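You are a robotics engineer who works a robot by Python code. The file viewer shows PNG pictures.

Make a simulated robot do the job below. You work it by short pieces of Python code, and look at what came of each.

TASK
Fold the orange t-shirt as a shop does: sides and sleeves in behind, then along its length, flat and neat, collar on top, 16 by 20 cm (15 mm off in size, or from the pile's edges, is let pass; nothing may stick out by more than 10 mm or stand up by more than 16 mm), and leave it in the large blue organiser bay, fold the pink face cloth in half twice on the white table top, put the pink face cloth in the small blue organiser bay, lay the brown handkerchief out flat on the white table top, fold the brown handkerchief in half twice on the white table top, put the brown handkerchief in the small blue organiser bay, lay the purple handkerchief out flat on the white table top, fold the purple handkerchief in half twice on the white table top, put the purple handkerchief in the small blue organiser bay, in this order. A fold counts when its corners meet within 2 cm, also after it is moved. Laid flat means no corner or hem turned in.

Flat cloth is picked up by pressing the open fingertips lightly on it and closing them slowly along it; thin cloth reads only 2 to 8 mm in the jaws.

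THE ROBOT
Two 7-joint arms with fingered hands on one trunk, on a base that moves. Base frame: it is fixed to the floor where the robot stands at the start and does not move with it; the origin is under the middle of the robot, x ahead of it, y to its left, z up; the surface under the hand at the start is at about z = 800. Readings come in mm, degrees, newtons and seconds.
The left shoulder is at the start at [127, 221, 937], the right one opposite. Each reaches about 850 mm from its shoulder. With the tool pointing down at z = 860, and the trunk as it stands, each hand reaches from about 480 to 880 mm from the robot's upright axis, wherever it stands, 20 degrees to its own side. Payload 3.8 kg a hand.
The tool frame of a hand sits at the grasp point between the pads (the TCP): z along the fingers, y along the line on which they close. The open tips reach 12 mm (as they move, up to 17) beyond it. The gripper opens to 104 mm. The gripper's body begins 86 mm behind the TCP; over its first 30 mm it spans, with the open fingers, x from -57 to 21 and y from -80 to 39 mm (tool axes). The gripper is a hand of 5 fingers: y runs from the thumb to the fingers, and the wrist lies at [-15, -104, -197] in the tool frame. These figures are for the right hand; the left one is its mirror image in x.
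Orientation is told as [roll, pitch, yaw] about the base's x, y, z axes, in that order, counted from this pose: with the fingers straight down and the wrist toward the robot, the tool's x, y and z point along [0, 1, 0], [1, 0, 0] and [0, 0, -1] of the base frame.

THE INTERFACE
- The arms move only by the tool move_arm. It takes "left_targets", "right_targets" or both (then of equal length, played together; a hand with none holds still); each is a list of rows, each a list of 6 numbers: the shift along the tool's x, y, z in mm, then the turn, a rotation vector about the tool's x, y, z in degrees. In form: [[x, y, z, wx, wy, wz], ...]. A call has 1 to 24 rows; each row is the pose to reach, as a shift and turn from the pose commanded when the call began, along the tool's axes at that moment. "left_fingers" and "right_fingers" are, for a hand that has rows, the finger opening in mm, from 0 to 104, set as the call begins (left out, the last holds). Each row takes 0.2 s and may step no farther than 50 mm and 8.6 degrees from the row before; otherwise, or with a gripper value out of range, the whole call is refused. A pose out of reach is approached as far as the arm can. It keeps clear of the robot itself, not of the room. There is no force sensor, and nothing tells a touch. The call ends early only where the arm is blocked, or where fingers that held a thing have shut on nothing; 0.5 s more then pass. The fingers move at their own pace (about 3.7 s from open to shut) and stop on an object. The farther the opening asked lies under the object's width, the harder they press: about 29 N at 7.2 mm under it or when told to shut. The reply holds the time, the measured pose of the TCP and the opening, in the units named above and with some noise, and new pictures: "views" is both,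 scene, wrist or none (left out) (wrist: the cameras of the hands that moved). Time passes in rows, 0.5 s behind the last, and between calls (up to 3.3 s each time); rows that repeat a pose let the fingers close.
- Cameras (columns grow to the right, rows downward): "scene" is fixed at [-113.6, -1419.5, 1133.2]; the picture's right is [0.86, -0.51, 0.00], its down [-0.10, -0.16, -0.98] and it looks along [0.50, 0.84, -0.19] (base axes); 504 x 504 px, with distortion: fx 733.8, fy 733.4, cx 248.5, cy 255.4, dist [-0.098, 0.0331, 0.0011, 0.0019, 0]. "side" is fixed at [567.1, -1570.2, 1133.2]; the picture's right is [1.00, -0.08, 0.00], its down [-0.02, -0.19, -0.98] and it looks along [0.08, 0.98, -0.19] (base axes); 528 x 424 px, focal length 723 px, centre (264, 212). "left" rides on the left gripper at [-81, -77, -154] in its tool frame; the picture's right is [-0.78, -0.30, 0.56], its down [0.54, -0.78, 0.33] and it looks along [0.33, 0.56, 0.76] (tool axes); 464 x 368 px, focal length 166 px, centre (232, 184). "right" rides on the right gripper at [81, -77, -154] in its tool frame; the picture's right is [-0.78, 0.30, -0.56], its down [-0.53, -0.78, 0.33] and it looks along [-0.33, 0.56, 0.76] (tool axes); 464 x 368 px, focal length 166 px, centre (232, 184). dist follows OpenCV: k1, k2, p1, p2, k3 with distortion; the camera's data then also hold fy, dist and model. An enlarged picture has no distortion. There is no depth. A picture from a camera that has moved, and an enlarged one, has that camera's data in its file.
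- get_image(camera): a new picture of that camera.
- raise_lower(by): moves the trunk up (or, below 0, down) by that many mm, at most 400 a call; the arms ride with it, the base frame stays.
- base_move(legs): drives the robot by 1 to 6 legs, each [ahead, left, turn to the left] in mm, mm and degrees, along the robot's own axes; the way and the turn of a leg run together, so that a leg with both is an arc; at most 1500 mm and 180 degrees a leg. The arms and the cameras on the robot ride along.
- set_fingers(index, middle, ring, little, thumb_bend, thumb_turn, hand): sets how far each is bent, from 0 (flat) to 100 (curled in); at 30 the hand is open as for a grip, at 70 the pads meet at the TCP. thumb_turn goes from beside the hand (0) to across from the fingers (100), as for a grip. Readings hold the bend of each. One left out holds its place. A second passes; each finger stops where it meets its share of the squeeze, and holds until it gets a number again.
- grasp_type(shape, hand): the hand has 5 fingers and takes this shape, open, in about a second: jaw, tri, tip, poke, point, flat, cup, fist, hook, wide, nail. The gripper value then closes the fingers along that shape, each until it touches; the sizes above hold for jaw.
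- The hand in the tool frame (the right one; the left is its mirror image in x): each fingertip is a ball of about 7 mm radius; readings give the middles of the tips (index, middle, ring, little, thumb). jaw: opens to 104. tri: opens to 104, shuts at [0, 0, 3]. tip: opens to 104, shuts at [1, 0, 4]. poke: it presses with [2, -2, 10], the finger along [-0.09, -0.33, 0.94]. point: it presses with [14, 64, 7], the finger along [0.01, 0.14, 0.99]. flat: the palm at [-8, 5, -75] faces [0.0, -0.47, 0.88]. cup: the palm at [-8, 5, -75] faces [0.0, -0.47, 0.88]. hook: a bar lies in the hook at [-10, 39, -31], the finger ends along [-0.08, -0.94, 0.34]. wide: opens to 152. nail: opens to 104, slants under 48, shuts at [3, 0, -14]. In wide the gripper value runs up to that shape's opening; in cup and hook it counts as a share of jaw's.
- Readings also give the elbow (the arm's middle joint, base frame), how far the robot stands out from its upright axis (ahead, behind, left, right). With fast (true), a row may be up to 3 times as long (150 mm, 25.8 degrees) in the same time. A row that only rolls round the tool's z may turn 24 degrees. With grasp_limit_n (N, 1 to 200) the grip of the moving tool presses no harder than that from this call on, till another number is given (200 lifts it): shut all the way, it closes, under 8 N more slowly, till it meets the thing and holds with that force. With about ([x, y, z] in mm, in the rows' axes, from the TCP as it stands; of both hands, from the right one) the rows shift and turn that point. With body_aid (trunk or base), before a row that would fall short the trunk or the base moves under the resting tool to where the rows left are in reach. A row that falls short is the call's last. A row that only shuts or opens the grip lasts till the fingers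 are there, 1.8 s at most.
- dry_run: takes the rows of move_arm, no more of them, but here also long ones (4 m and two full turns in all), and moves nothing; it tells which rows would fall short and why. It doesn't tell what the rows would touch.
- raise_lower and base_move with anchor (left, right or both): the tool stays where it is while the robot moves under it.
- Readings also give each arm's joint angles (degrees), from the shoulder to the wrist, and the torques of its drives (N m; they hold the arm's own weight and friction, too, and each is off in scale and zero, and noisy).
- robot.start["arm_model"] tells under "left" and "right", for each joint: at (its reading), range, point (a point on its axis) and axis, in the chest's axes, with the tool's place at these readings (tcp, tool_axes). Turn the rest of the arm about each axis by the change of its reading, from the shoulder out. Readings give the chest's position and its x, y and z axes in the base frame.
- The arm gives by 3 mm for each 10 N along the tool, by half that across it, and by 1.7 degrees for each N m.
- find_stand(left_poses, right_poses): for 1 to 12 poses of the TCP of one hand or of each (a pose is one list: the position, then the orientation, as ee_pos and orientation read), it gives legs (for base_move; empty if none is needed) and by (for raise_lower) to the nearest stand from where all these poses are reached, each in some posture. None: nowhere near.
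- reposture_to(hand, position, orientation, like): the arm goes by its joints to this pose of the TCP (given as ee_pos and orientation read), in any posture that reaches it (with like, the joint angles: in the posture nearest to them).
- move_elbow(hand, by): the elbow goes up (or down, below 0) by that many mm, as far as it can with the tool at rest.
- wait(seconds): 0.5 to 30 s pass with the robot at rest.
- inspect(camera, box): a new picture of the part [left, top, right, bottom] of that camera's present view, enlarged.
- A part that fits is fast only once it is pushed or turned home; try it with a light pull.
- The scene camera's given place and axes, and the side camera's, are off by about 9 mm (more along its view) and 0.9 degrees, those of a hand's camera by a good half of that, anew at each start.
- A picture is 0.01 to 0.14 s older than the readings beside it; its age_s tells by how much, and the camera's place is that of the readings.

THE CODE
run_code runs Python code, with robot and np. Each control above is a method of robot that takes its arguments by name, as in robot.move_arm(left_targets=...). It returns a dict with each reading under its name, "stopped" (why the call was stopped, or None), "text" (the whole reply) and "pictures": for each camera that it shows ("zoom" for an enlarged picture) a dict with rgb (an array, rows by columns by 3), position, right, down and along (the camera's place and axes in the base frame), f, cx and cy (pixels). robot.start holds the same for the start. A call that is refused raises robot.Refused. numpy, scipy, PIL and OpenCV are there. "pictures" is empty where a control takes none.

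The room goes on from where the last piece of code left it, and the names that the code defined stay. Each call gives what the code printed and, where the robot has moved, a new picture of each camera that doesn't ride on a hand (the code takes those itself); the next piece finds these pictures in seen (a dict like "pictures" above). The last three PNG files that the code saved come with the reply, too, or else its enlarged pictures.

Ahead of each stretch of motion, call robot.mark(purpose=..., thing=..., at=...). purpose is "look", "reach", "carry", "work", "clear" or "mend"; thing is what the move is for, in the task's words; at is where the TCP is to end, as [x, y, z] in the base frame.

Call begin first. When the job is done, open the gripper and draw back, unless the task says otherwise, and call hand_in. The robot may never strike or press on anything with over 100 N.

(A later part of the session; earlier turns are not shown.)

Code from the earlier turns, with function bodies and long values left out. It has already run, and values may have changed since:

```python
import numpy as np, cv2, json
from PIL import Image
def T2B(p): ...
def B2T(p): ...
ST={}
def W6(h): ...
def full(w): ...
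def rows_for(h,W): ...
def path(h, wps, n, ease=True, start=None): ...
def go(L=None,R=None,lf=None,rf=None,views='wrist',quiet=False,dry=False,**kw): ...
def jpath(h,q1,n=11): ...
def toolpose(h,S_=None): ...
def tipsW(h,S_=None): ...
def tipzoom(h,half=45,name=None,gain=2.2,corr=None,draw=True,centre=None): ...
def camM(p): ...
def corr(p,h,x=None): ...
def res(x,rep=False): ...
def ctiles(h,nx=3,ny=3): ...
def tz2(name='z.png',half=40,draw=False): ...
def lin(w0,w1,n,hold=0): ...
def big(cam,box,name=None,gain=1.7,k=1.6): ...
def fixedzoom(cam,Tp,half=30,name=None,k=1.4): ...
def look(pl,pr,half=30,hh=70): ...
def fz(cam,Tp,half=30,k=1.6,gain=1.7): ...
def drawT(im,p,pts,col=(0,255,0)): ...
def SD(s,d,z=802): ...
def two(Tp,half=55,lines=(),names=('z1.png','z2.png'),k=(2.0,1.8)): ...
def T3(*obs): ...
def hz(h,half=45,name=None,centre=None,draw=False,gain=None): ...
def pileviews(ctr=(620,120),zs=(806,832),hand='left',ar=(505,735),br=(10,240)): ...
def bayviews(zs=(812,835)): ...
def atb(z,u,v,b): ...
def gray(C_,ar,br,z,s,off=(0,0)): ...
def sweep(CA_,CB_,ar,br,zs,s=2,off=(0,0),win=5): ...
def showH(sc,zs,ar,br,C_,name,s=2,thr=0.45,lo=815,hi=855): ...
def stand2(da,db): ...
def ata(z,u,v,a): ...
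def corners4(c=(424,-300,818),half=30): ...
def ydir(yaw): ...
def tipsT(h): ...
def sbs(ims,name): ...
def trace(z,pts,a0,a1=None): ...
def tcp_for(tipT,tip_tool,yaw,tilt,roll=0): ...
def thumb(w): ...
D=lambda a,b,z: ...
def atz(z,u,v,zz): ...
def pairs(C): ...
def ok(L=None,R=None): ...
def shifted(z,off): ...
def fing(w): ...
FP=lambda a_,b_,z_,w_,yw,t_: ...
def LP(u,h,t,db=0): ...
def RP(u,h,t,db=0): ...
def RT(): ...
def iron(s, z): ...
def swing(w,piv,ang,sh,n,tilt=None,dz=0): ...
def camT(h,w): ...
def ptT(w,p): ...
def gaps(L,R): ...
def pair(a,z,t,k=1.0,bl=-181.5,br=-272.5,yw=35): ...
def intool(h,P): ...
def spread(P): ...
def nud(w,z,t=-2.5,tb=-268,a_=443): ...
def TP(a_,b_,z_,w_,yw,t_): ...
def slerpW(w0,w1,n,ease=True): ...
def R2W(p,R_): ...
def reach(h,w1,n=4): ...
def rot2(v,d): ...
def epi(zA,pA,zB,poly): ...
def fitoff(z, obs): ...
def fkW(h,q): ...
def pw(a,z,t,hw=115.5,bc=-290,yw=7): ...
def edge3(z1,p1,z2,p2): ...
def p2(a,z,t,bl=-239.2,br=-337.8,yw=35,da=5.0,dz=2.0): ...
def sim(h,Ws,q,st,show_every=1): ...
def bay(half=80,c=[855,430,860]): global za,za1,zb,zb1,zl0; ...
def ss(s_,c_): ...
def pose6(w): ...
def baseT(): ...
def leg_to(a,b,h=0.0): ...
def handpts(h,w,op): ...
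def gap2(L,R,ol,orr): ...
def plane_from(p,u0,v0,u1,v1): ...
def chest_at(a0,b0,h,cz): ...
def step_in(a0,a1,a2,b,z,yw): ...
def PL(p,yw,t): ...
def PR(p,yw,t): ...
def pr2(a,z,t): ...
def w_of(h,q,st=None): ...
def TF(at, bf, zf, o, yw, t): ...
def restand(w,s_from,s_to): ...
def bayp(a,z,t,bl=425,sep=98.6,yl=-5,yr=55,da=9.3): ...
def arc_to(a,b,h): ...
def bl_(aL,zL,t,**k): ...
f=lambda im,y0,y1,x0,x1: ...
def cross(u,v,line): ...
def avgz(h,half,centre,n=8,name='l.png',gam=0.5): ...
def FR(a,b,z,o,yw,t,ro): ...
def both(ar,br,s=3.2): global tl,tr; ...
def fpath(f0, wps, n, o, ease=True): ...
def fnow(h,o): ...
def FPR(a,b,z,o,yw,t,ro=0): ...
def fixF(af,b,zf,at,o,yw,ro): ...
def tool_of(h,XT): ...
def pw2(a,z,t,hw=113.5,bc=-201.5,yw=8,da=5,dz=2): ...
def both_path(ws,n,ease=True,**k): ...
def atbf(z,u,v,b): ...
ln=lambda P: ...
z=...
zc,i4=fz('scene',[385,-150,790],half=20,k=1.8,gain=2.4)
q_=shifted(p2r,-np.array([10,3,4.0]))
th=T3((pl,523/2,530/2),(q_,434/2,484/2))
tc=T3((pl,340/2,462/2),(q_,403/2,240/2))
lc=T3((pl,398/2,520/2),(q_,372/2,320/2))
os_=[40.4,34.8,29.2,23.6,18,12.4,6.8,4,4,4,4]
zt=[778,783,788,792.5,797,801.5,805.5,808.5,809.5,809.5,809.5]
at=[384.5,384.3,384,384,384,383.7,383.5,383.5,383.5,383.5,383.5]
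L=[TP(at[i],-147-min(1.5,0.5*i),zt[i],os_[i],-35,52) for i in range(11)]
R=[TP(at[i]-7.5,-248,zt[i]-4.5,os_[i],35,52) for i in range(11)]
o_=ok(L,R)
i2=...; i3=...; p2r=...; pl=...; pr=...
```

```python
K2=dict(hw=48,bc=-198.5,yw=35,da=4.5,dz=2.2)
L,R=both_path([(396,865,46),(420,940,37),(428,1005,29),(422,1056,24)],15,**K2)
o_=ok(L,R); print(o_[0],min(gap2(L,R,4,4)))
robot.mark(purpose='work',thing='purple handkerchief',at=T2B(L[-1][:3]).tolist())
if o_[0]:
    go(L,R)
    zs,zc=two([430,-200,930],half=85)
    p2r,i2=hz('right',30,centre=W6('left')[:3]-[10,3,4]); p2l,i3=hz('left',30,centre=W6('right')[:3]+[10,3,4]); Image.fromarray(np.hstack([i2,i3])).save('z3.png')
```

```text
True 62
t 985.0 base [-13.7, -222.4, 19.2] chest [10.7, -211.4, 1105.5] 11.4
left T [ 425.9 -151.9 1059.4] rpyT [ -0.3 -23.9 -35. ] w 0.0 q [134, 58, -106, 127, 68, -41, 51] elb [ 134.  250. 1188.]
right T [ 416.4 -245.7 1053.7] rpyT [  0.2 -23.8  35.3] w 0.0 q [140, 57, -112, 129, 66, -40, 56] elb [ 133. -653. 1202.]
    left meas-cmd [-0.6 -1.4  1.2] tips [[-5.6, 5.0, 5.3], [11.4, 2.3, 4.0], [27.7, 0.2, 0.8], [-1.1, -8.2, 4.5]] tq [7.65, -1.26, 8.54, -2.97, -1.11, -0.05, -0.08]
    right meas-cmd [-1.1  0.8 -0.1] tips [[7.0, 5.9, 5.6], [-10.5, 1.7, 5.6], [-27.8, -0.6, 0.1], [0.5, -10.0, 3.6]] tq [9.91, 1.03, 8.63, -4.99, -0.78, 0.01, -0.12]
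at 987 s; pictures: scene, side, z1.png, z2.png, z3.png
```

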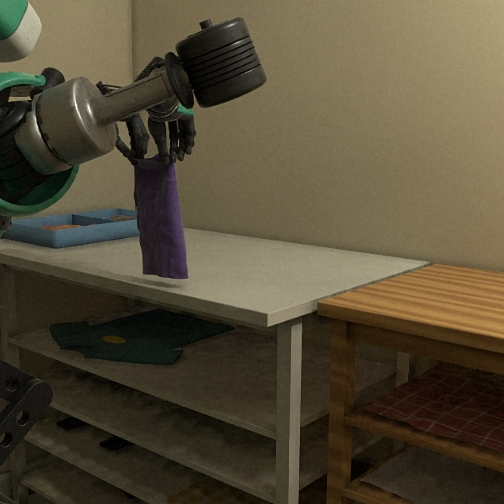

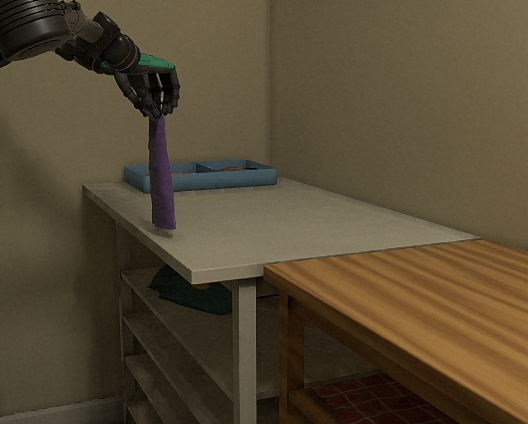

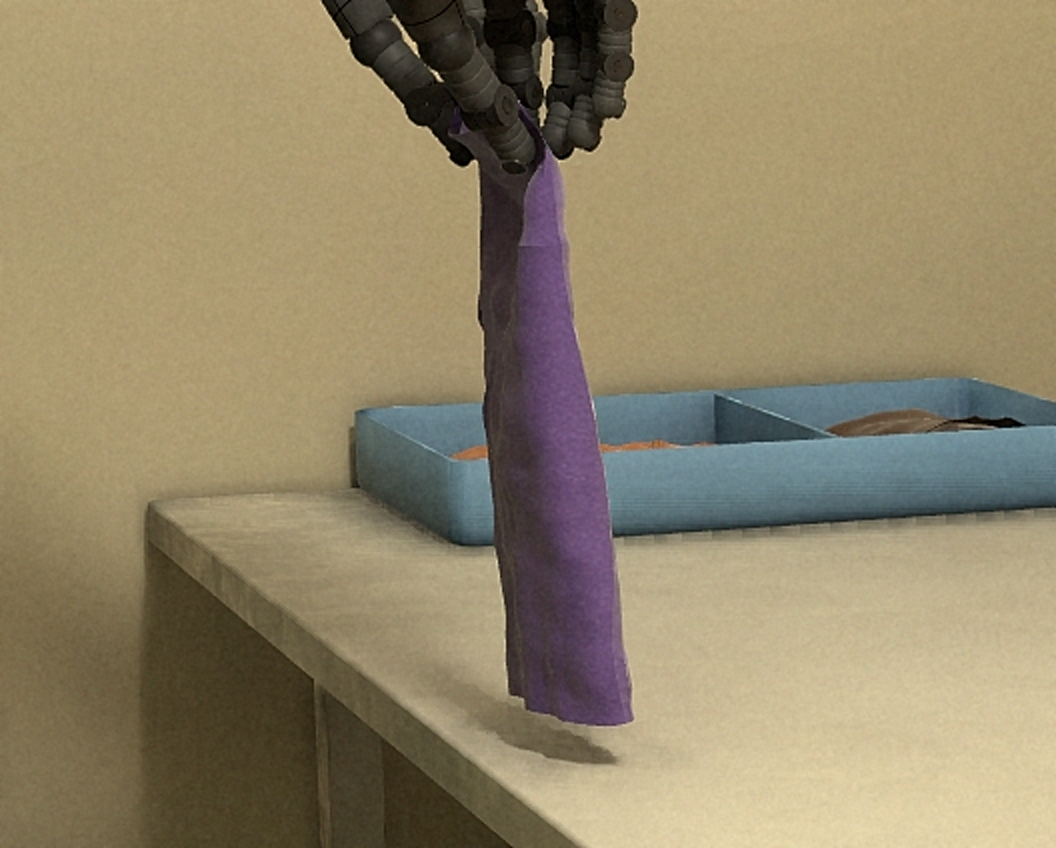

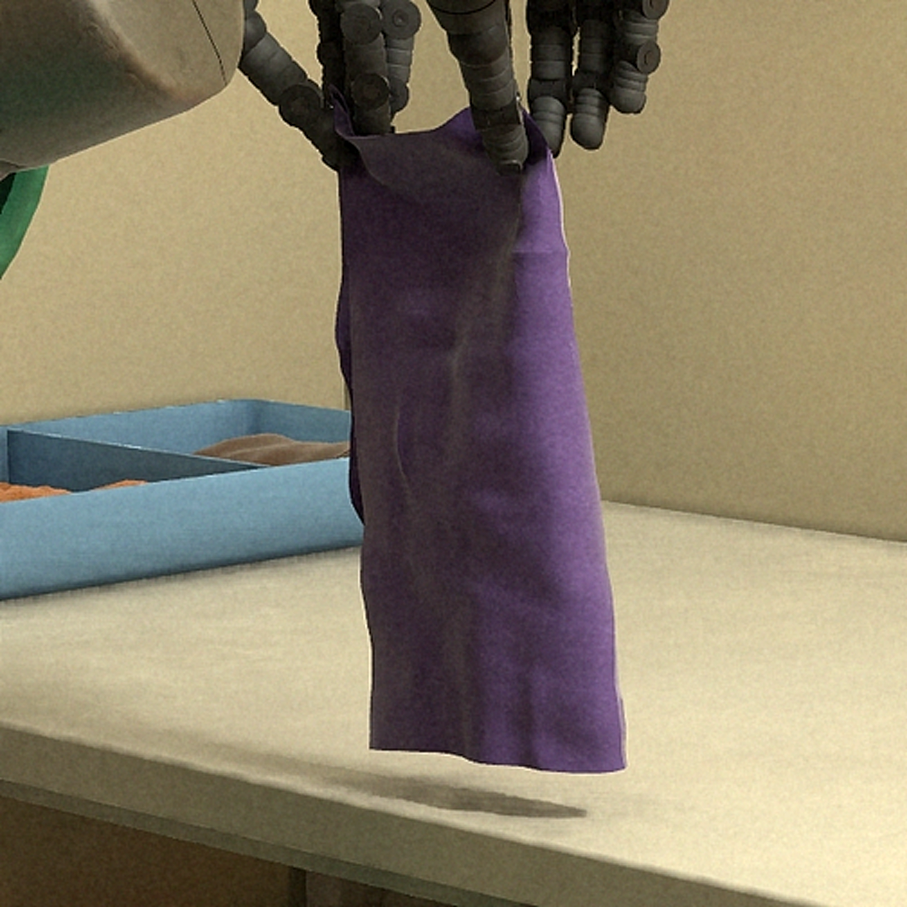

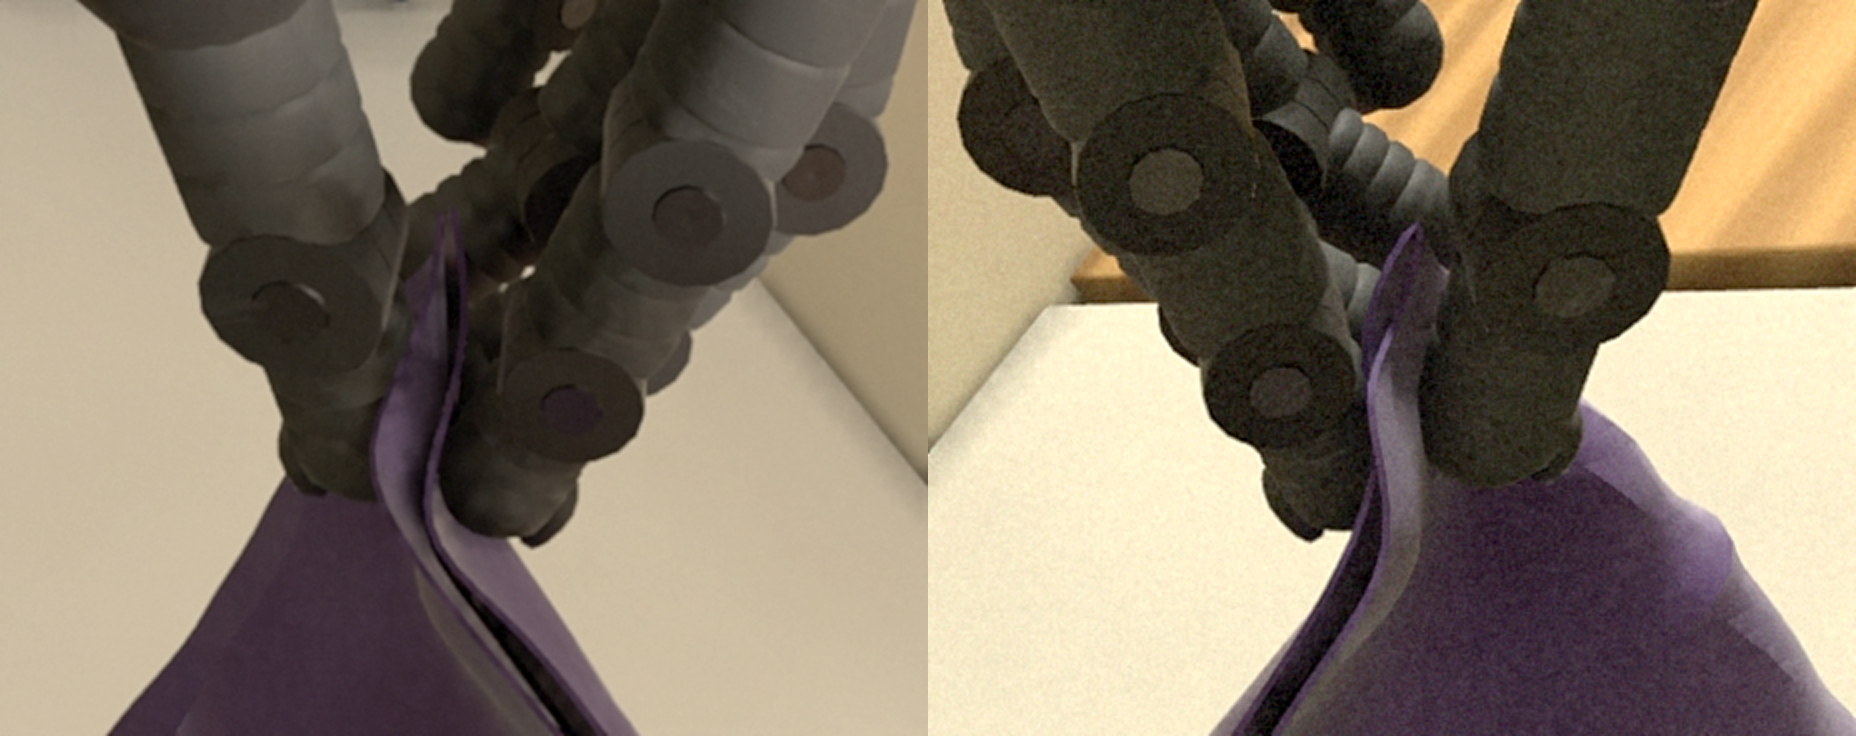

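```python
zs,zc=two([435,-205,835],half=30)
pl,il=hz('left',40,centre=[435,-200,830]); pr,ir=hz('right',40,centre=[430,-200,830]); Image.fromarray(np.hstack([il,ir])).save('z3.png')
```

```text
at 987 s; pictures: z1.png, z2.png, z3.png
```

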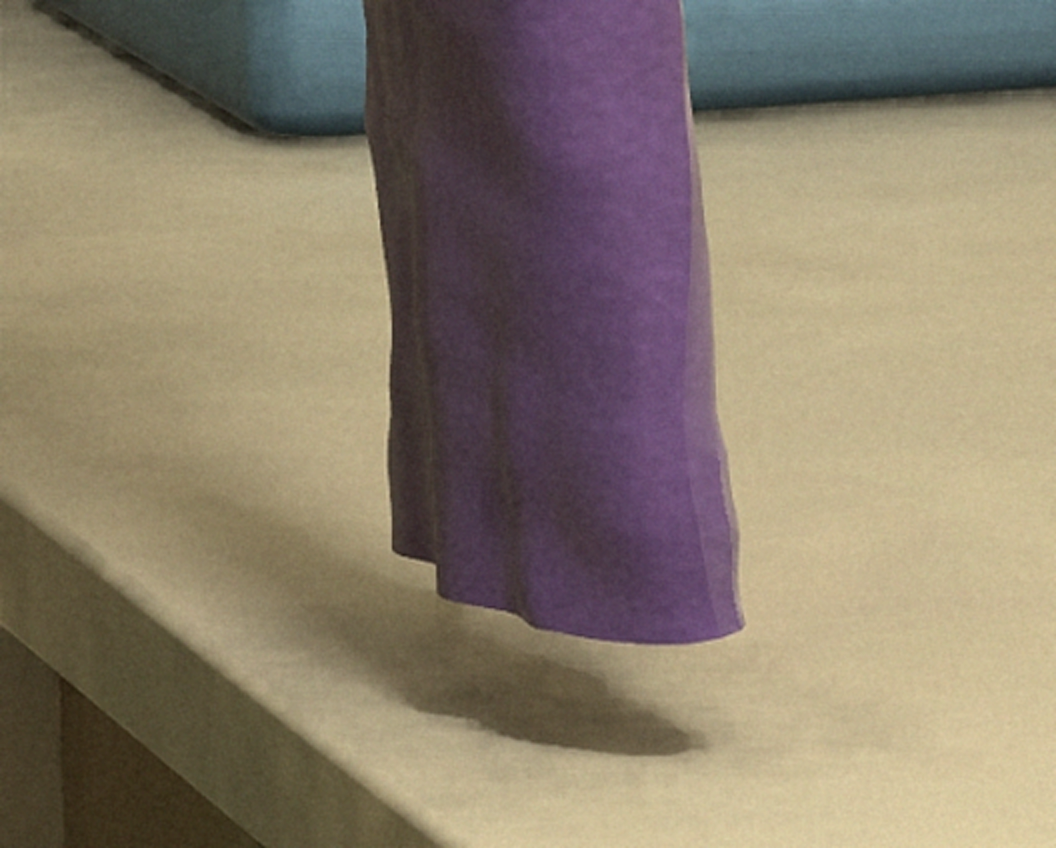

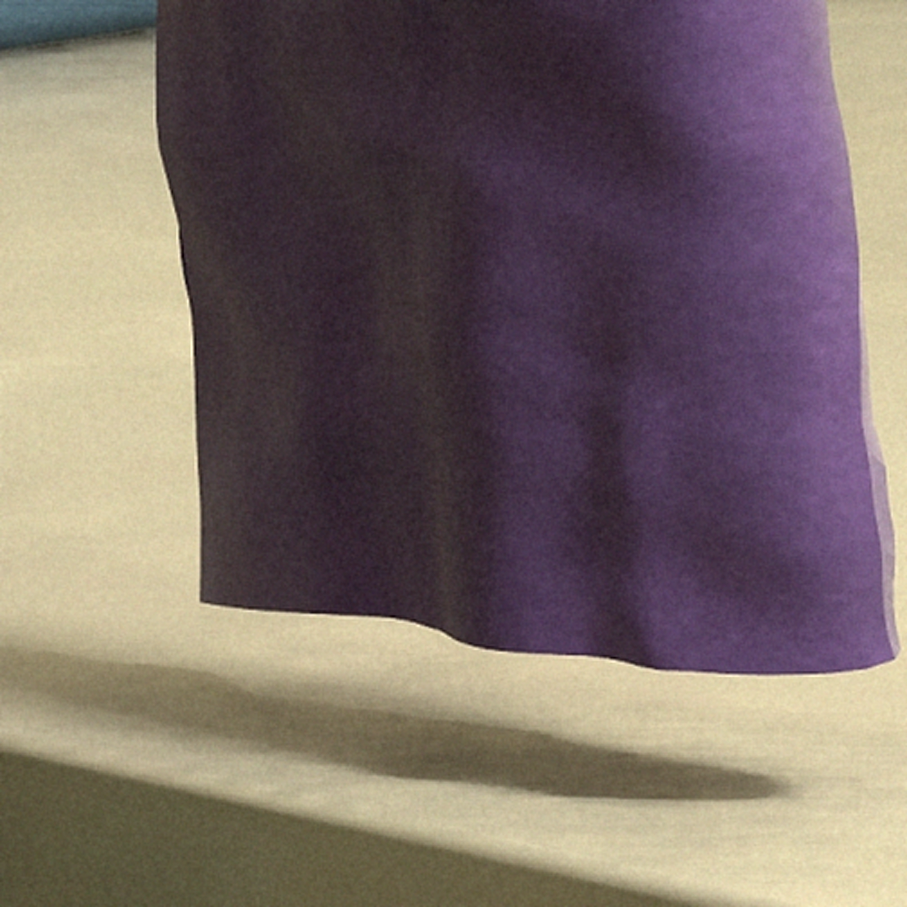

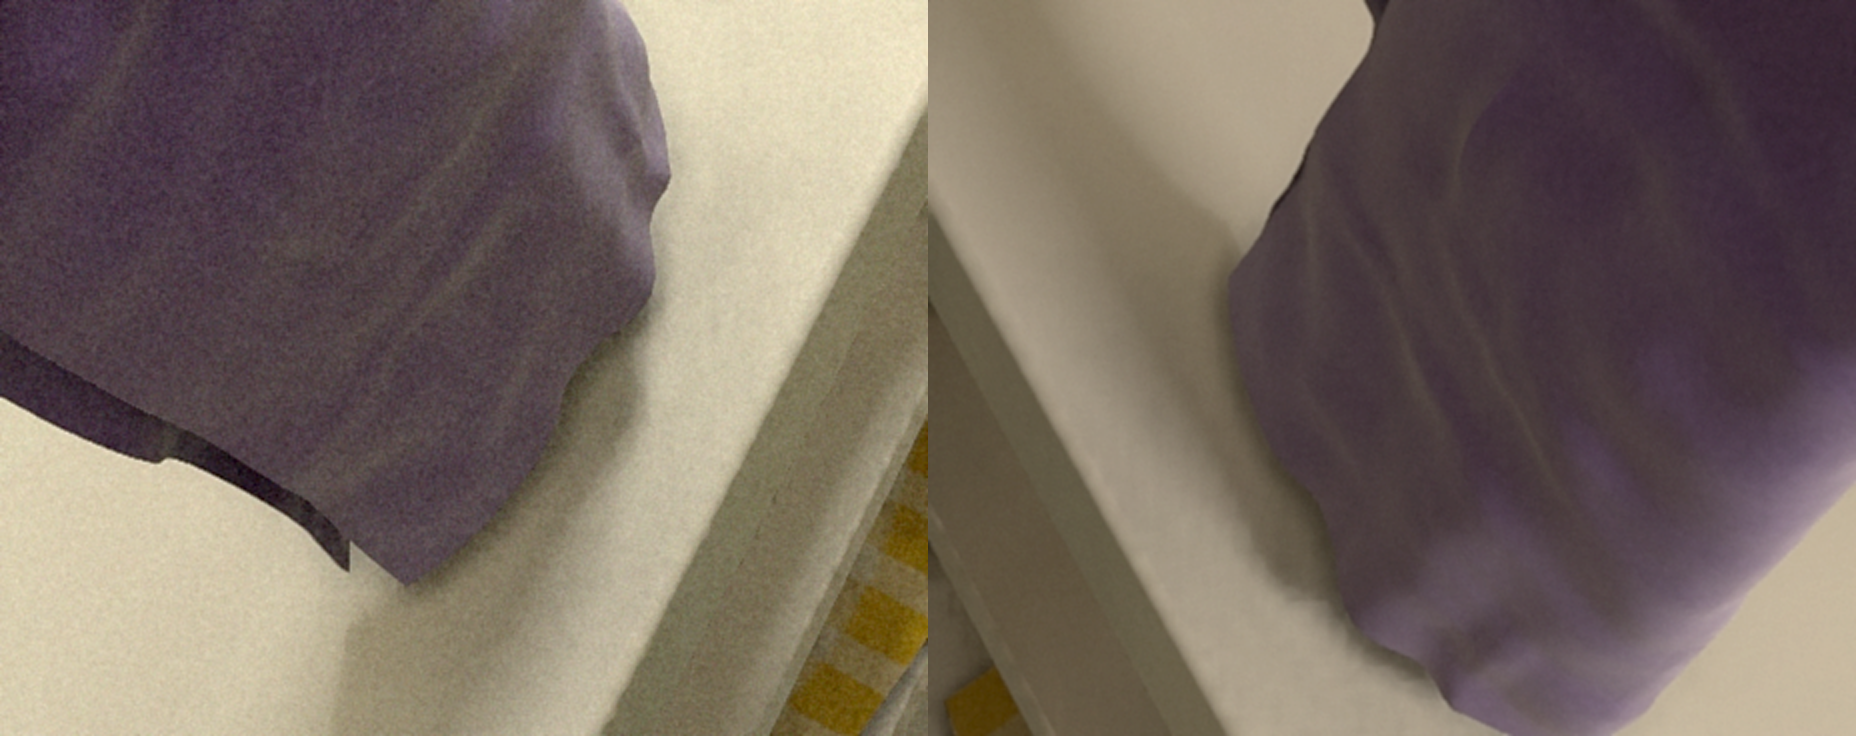

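```python
L,R=both_path([(454,1038,22),(506,995,20),(564,946,18),(604,917,16),(626,906,15)],19,**K2)
o_=ok(L,R); print(o_[0],min(gap2(L,R,4,4)))
robot.mark(purpose='work',thing='purple handkerchief',at=T2B(L[-1][:3]).tolist())
if o_[0]:
    go(L,R)
    zs,zc=two([540,-200,850],half=56)
    both((400,640),(-320,-80),2.4)
```

```text
True 51
t 991.7 base [-13.7, -222.4, 19.2] chest [11.2, -211.3, 1105.1] 11.5
left T [ 631.  -152.3  910.2] rpyT [ -0.  -15.1 -35.1] w 0.0 q [110, 28, -109, 71, 94, -27, 10] elb [ 247.  131. 1131.]
right T [ 620.9 -244.3  905.4] rpyT [  0.2 -15.2  35. ] w 0.0 q [114, 28, -115, 75, 93, -24, 17] elb [ 249. -537. 1145.]
    left meas-cmd [ 0.5 -1.8  2. ] tips [[-5.6, 5.0, 5.3], [11.4, 2.3, 4.0], [27.7, 0.2, 0.8], [-1.1, -8.2, 4.5]] tq [12.14, 1.02, 8.34, -2.19, -0.68, 0.48, -0.07]
    right meas-cmd [-0.6  2.2  1.6] tips [[7.0, 5.9, 5.6], [-10.5, 1.7, 5.6], [-27.8, -0.6, 0.1], [0.5, -10.0, 3.6]] tq [14.96, 1.92, 8.83, -4.65, -0.48, 0.68, -0.07]
at 992 s; pictures: scene, side, z1.png, z2.png, o.png
```

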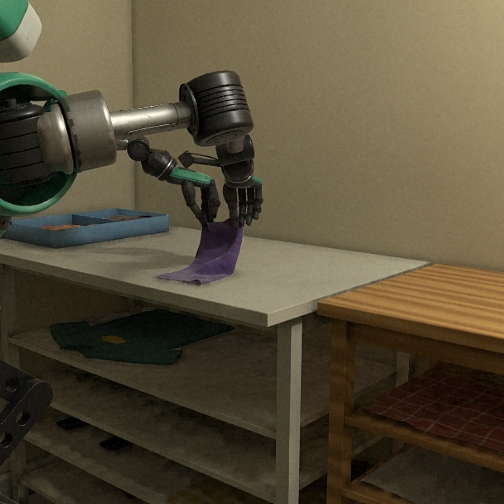

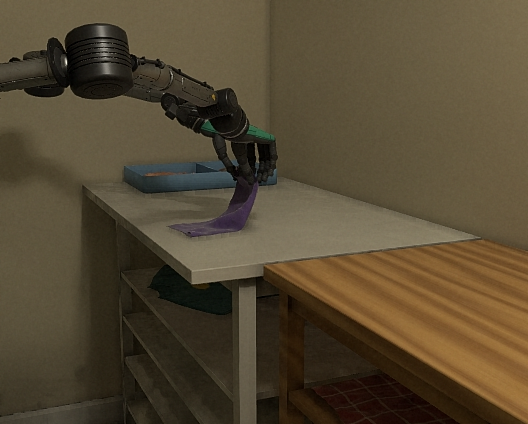

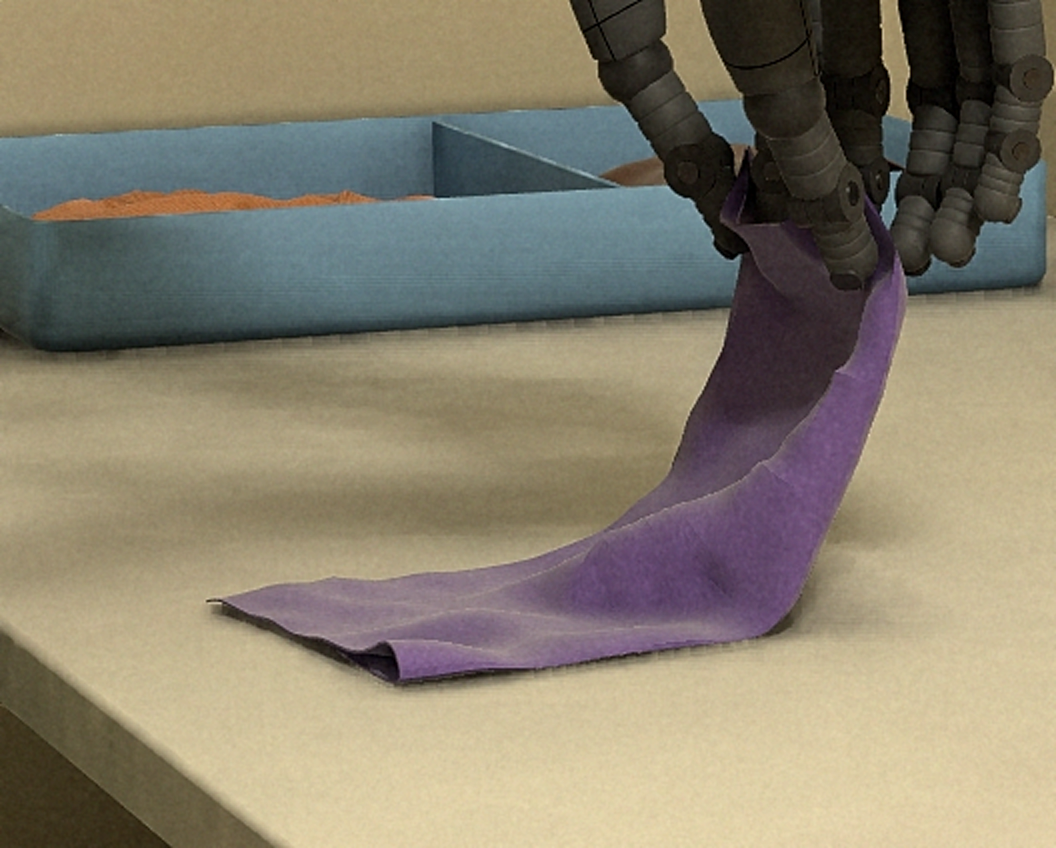

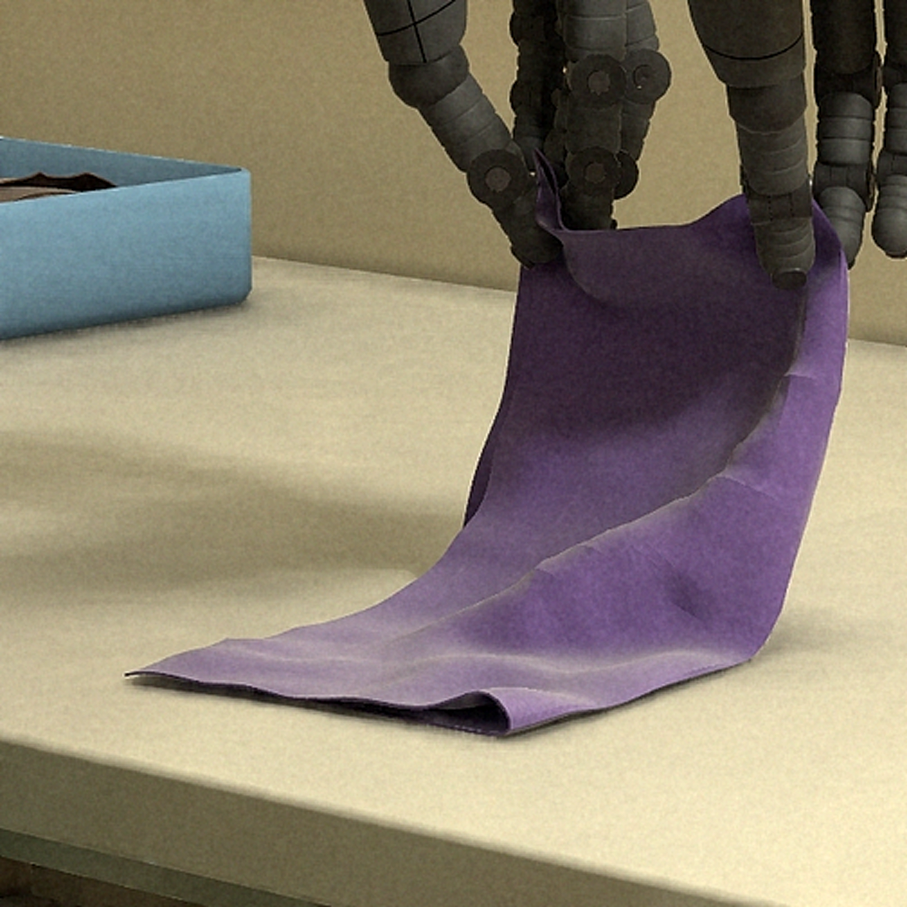

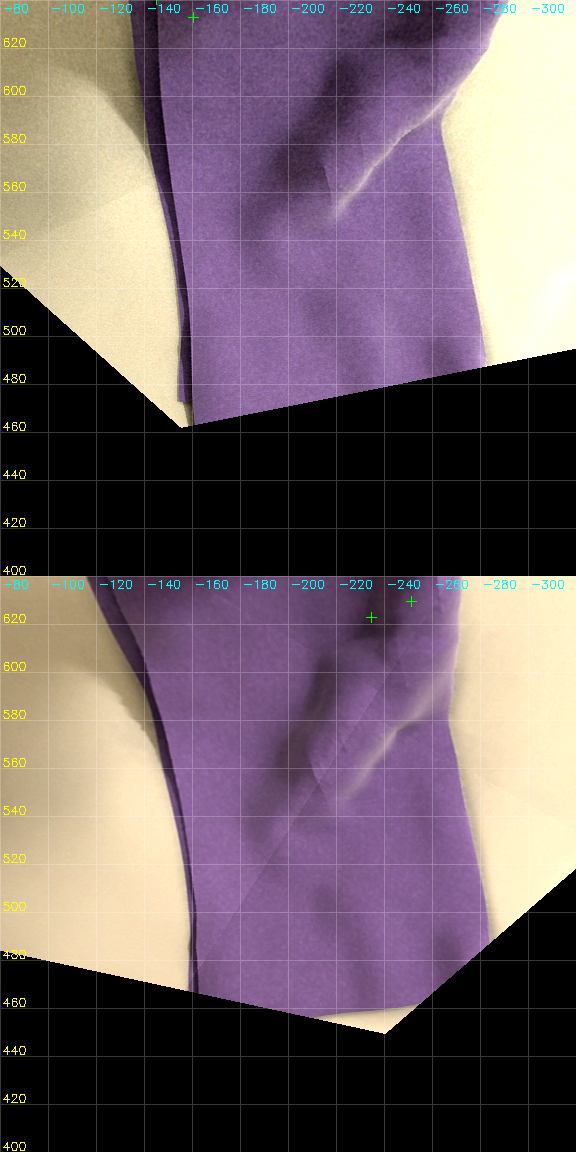

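```python
CL=T3((zs,207,601),(zc,126,675)); CR=T3((zs,398,680),(zc,508,731))
print('bend',np.round(atbf(zs,770,632,-266)),'ridge',T3((zs,762,463),(zc,722,476)))
pl,il=hz('left',40,centre=[475,-165,805]); pr,ir=hz('right',40,centre=[475,-200,801]); Image.fromarray(np.hstack([il,ir])).save('z3.png')
```

```text
[ 452.  -164.3  799.6] [array([-0.2, -0.7]), array([0.5, 0.5])]
[ 469.9 -286.8  800.2] [array([-0.2, -1. ]), array([0.5, 0.9])]
[ 591.6 -248.8  843.9] [array([-0.2, -1. ]), array([0.5, 0.8])]
bend [ 587. -266.  798.] ridge [ 591.59719848 -248.78544371  843.89121912]
at 992 s; pictures: z3.png
```

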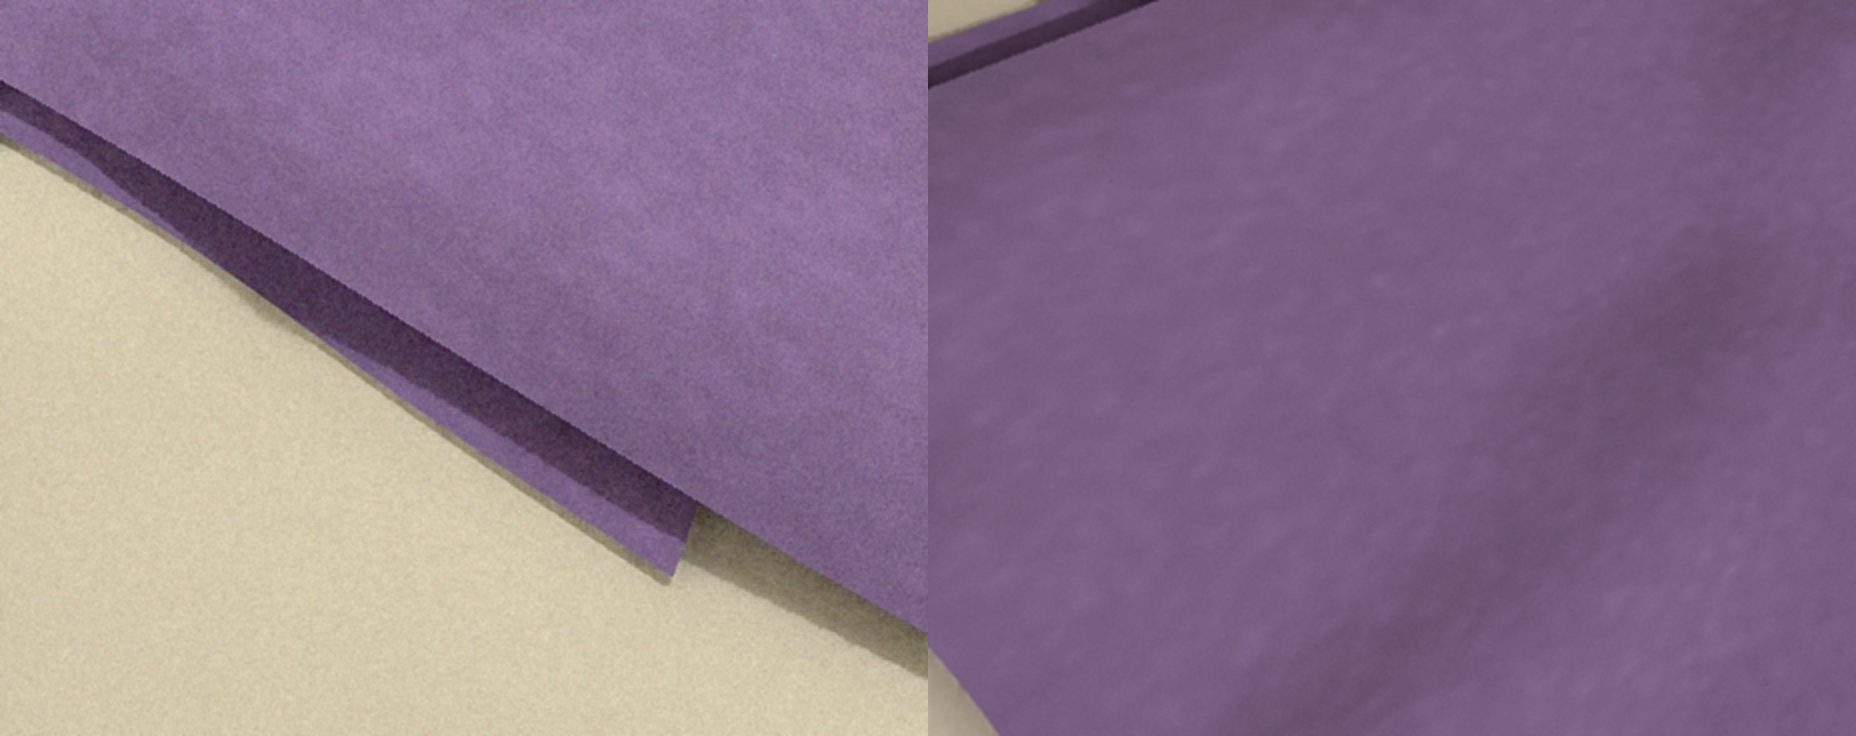

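```python
def pq(a,bc,z,t,ph,hw=48,yw=35,da=4.5,dz=2.2):
    s,c=np.sin(np.radians(ph)),np.cos(np.radians(ph))
    return [a-hw*s+da,bc+hw*c,z+dz,-yw+ph,t,0],[a+hw*s-da,bc-hw*c,z-dz,yw+ph,t,0]
def qpath(ws,n,ease=True,**k):
    P=[pq(*w,**k) for w in ws]; return path('left',[p[0] for p in P],n,ease),path('right',[p[1] for p in P],n,ease)
L,R=qpath([(668,-198,876,14,3),(706,-198,836,12,5)],9,hw=49.5)
o_=ok(L,R); print(o_[0],min(gap2(L,R,4,4)))
robot.mark(purpose='work',thing='purple handkerchief',at=T2B(L[-1][:3]).tolist())
if o_[0]:
    go(L,R)
    zs,zc=two([580,-210,820],half=56)
    both((440,720),(-320,-80),2.4)
```

```text
False 50
at 992 s; pictures: scene, side
```

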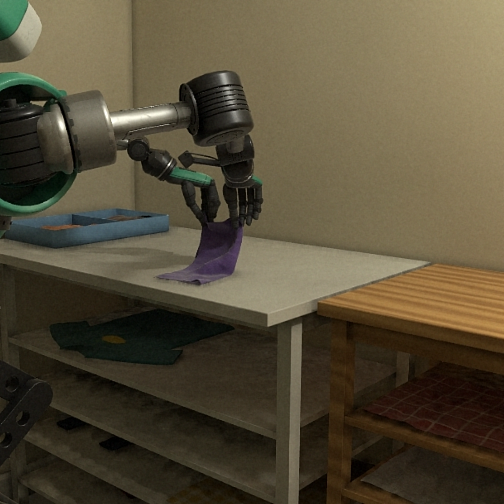

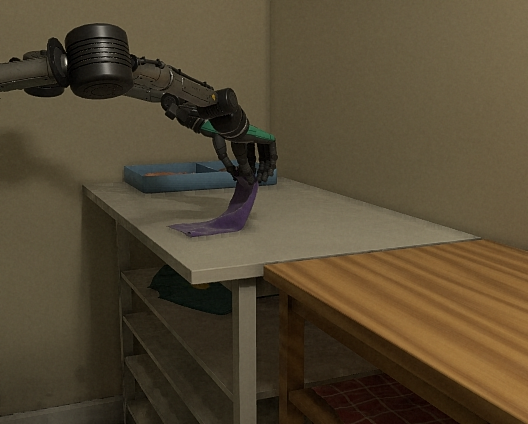

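```python
print(o_[1])
q=sim('right',R,np.array(ST['right_joint angles'],float),stand2(0,0),2)
for t1,t2,ph in [(18,22,5),(20,26,5),(18,22,2),(22,30,4)]:
    L,R=qpath([(668,-198,876,t1,ph*0.6),(706,-198,838,t2,ph)],9,hw=49.5); print(t1,t2,ph,ok(L,R),min(gap2(L,R,4,4)))
```

```text
right hand would fall short: row 8, 9 (row 8: the arm is stretched; short by 6.0 mm and 0.0 degrees; the last pose is in reach with the trunk moved by -150.0 mm
[ 628. -247.  900.   35.   15.    0.] err 0 0 [ 112.   27. -114.   72.   96.  -24.   12.] elb [ 252. -533. 1137.] wr [ 513. -347. 1064.]
[ 649. -247.  887.   37.   15.    0.] err 0 0 [ 107.   24. -108.   62.  103.  -27.   -1.] elb [ 260. -517. 1114.] wr [ 537. -350. 1052.]
[ 673. -247.  868.   38.   14.    0.] err 0 0 [ 100.   18. -101.   48.  110.  -31.  -17.] elb [ 269. -486. 1085.] wr [ 565. -351. 1035.]
[ 693. -247.  848.   39.   13.    0.] err 0 0 [ 95.   7. -93.  26. 117. -37. -35.] elb [ 273. -430. 1062.] wr [ 590. -351. 1017.]
[ 706. -247.  834.   40.   12.    0.] err 17 1 [ 91.  -3. -79.   7. 112. -42. -48.] elb [ 269. -378. 1052.] wr [ 592. -350.  997.]
18 22 5 (True, 'every row is in reach\nleft fingertips at the last pose, as now bent (base frame): [[722.0, 82.0, 837.0], [722.0, 99.0, 837.0], [722.0, 116.0, 839.0], [721.0, 13') 52
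20 26 5 (True, 'every row is in reach\nleft fingertips at the last pose, as now bent (base frame): [[722.0, 82.0, 837.0], [722.0, 99.0, 837.0], [722.0, 116.0, 839.0], [720.0, 13') 53
18 22 2 (True, 'every row is in reach\nleft fingertips at the last pose, as now bent (base frame): [[724.0, 83.0, 837.0], [725.0, 100.0, 837.0], [726.0, 117.0, 839.0], [725.0, 1') 52
22 30 4 (True, 'every row is in reach\nleft fingertips at the last pose, as now bent (base frame): [[723.0, 82.0, 838.0], [723.0, 99.0, 837.0], [723.0, 117.0, 839.0], [721.0, 13') 53
at 992 s; pictures: scene, side
```

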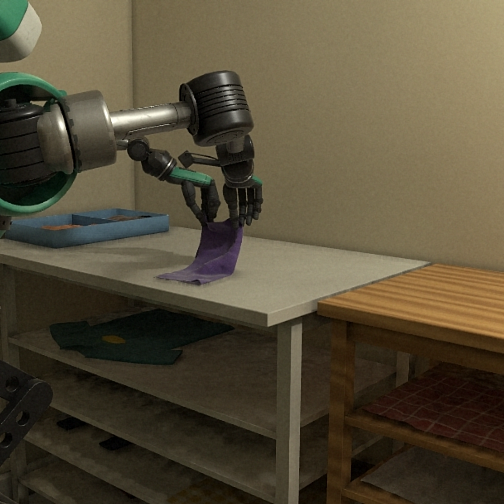

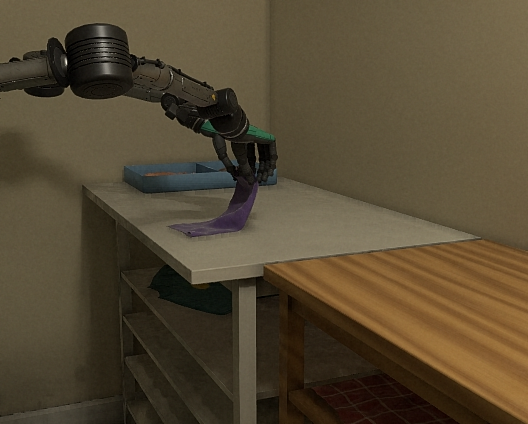

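```python
L,R=qpath([(666,-198,877,16,3),(702,-198,840,19,4)],9,hw=49.5); print(ok(L,R)[0])
ql=sim('left',L,np.array(ST['left_joint angles'],float),stand2(0,0),2); qr=sim('right',R,np.array(ST['right_joint angles'],float),stand2(0,0),2)
```

```text
True
[ 636. -150.  904.  -34.   15.    0.] err 0 0 [ 110.   27. -109.   69.   95.  -27.   10.] elb [ 250.  128. 1126.] wr [ 519.  -52. 1068.]
[ 654. -149.  891.  -33.   15.    0.] err 0 0 [ 107.   24. -108.   63.   96.  -26.    7.] elb [ 256.  114. 1115.] wr [ 533.  -53. 1054.]
[ 674. -149.  873.  -32.   16.    0.] err 0 0 [ 103.   20. -106.   54.   99.  -25.    2.] elb [ 262.   94. 1096.] wr [ 550.  -54. 1033.]
[ 692. -149.  855.  -31.   18.    0.] err 0 0 [  98.   16. -102.   46.  102.  -24.   -7.] elb [ 266.   74. 1074.] wr [ 563.  -53. 1011.]
[ 703. -149.  842.  -31.   19.    0.] err 0 0 [ 94.  13. -98.  39. 106. -23. -15.] elb [ 267.   58. 1058.] wr [571. -52. 995.]
[ 628. -247.  900.   36.   15.    0.] err 0 0 [ 112.   28. -114.   72.   96.  -24.   12.] elb [ 252. -534. 1137.] wr [ 513. -347. 1064.]
[ 647. -247.  888.   37.   15.    0.] err 0 0 [ 107.   25. -109.   64.  103.  -25.   -1.] elb [ 259. -521. 1114.] wr [ 534. -351. 1050.]
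[ 670. -247.  870.   38.   16.    0.] err 0 0 [ 100.   21. -102.   52.  109.  -27.  -15.] elb [ 266. -499. 1086.] wr [ 557. -355. 1030.]
[ 689. -247.  851.   39.   18.    0.] err 0 0 [ 95.  16. -95.  40. 114. -29. -28.] elb [ 269. -472. 1061.] wr [ 574. -359. 1007.]
[ 701. -247.  838.   39.   19.    0.] err 0 0 [ 91.  11. -89.  30. 118. -30. -39.] elb [ 270. -447. 1046.] wr [ 584. -362.  990.]
at 992 s; pictures: scene, side
```

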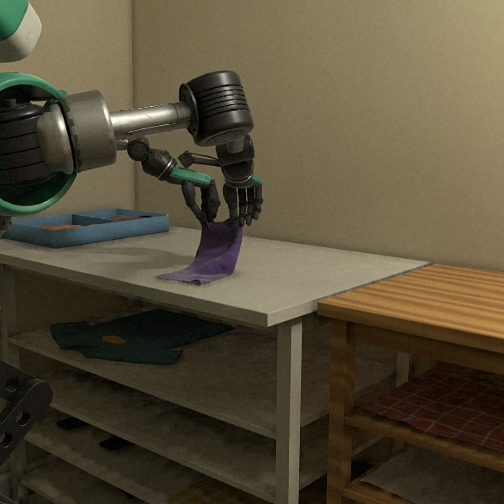

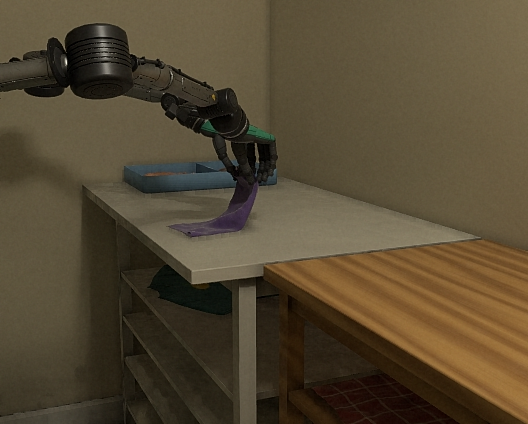

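```python
robot.mark(purpose='work',thing='purple handkerchief',at=T2B(L[-1][:3]).tolist())
go(L,R)
zs,zc=two([580,-210,820],half=56)
both((440,720),(-320,-80),2.4)
```

```text
t 994.0 base [-13.7, -222.4, 19.2] chest [11.2, -211.4, 1105.1] 11.4
left T [ 703.5 -150.4  843.9] rpyT [  0.1 -18.8 -31.3] w 0.0 q [94, 13, -96, 38, 104, -24, -15] elb [ 267.   56. 1057.]
right T [ 701.3 -244.1  840.2] rpyT [  0.2 -19.2  39.4] w 0.0 q [91, 10, -87, 30, 116, -31, -40] elb [ 270. -444. 1045.]
    left meas-cmd [ 0.5 -1.8  1.7] tips [[-5.6, 5.0, 5.3], [11.2, 1.0, 4.2], [27.7, 0.2, 0.8], [-1.1, -8.2, 4.5]] tq [12.97, 1.48, 6.06, -1.62, -0.53, 0.68, -0.13]
    right meas-cmd [0.4 3.2 2.4] tips [[7.0, 5.9, 5.6], [-10.5, 1.7, 5.6], [-27.8, -0.6, 0.1], [0.5, -10.0, 3.6]] tq [17.02, 2.93, 5.74, -0.52, 0.18, 0.87, -0.02]
at 994 s; pictures: scene, side, z1.png, z2.png, o.png
```

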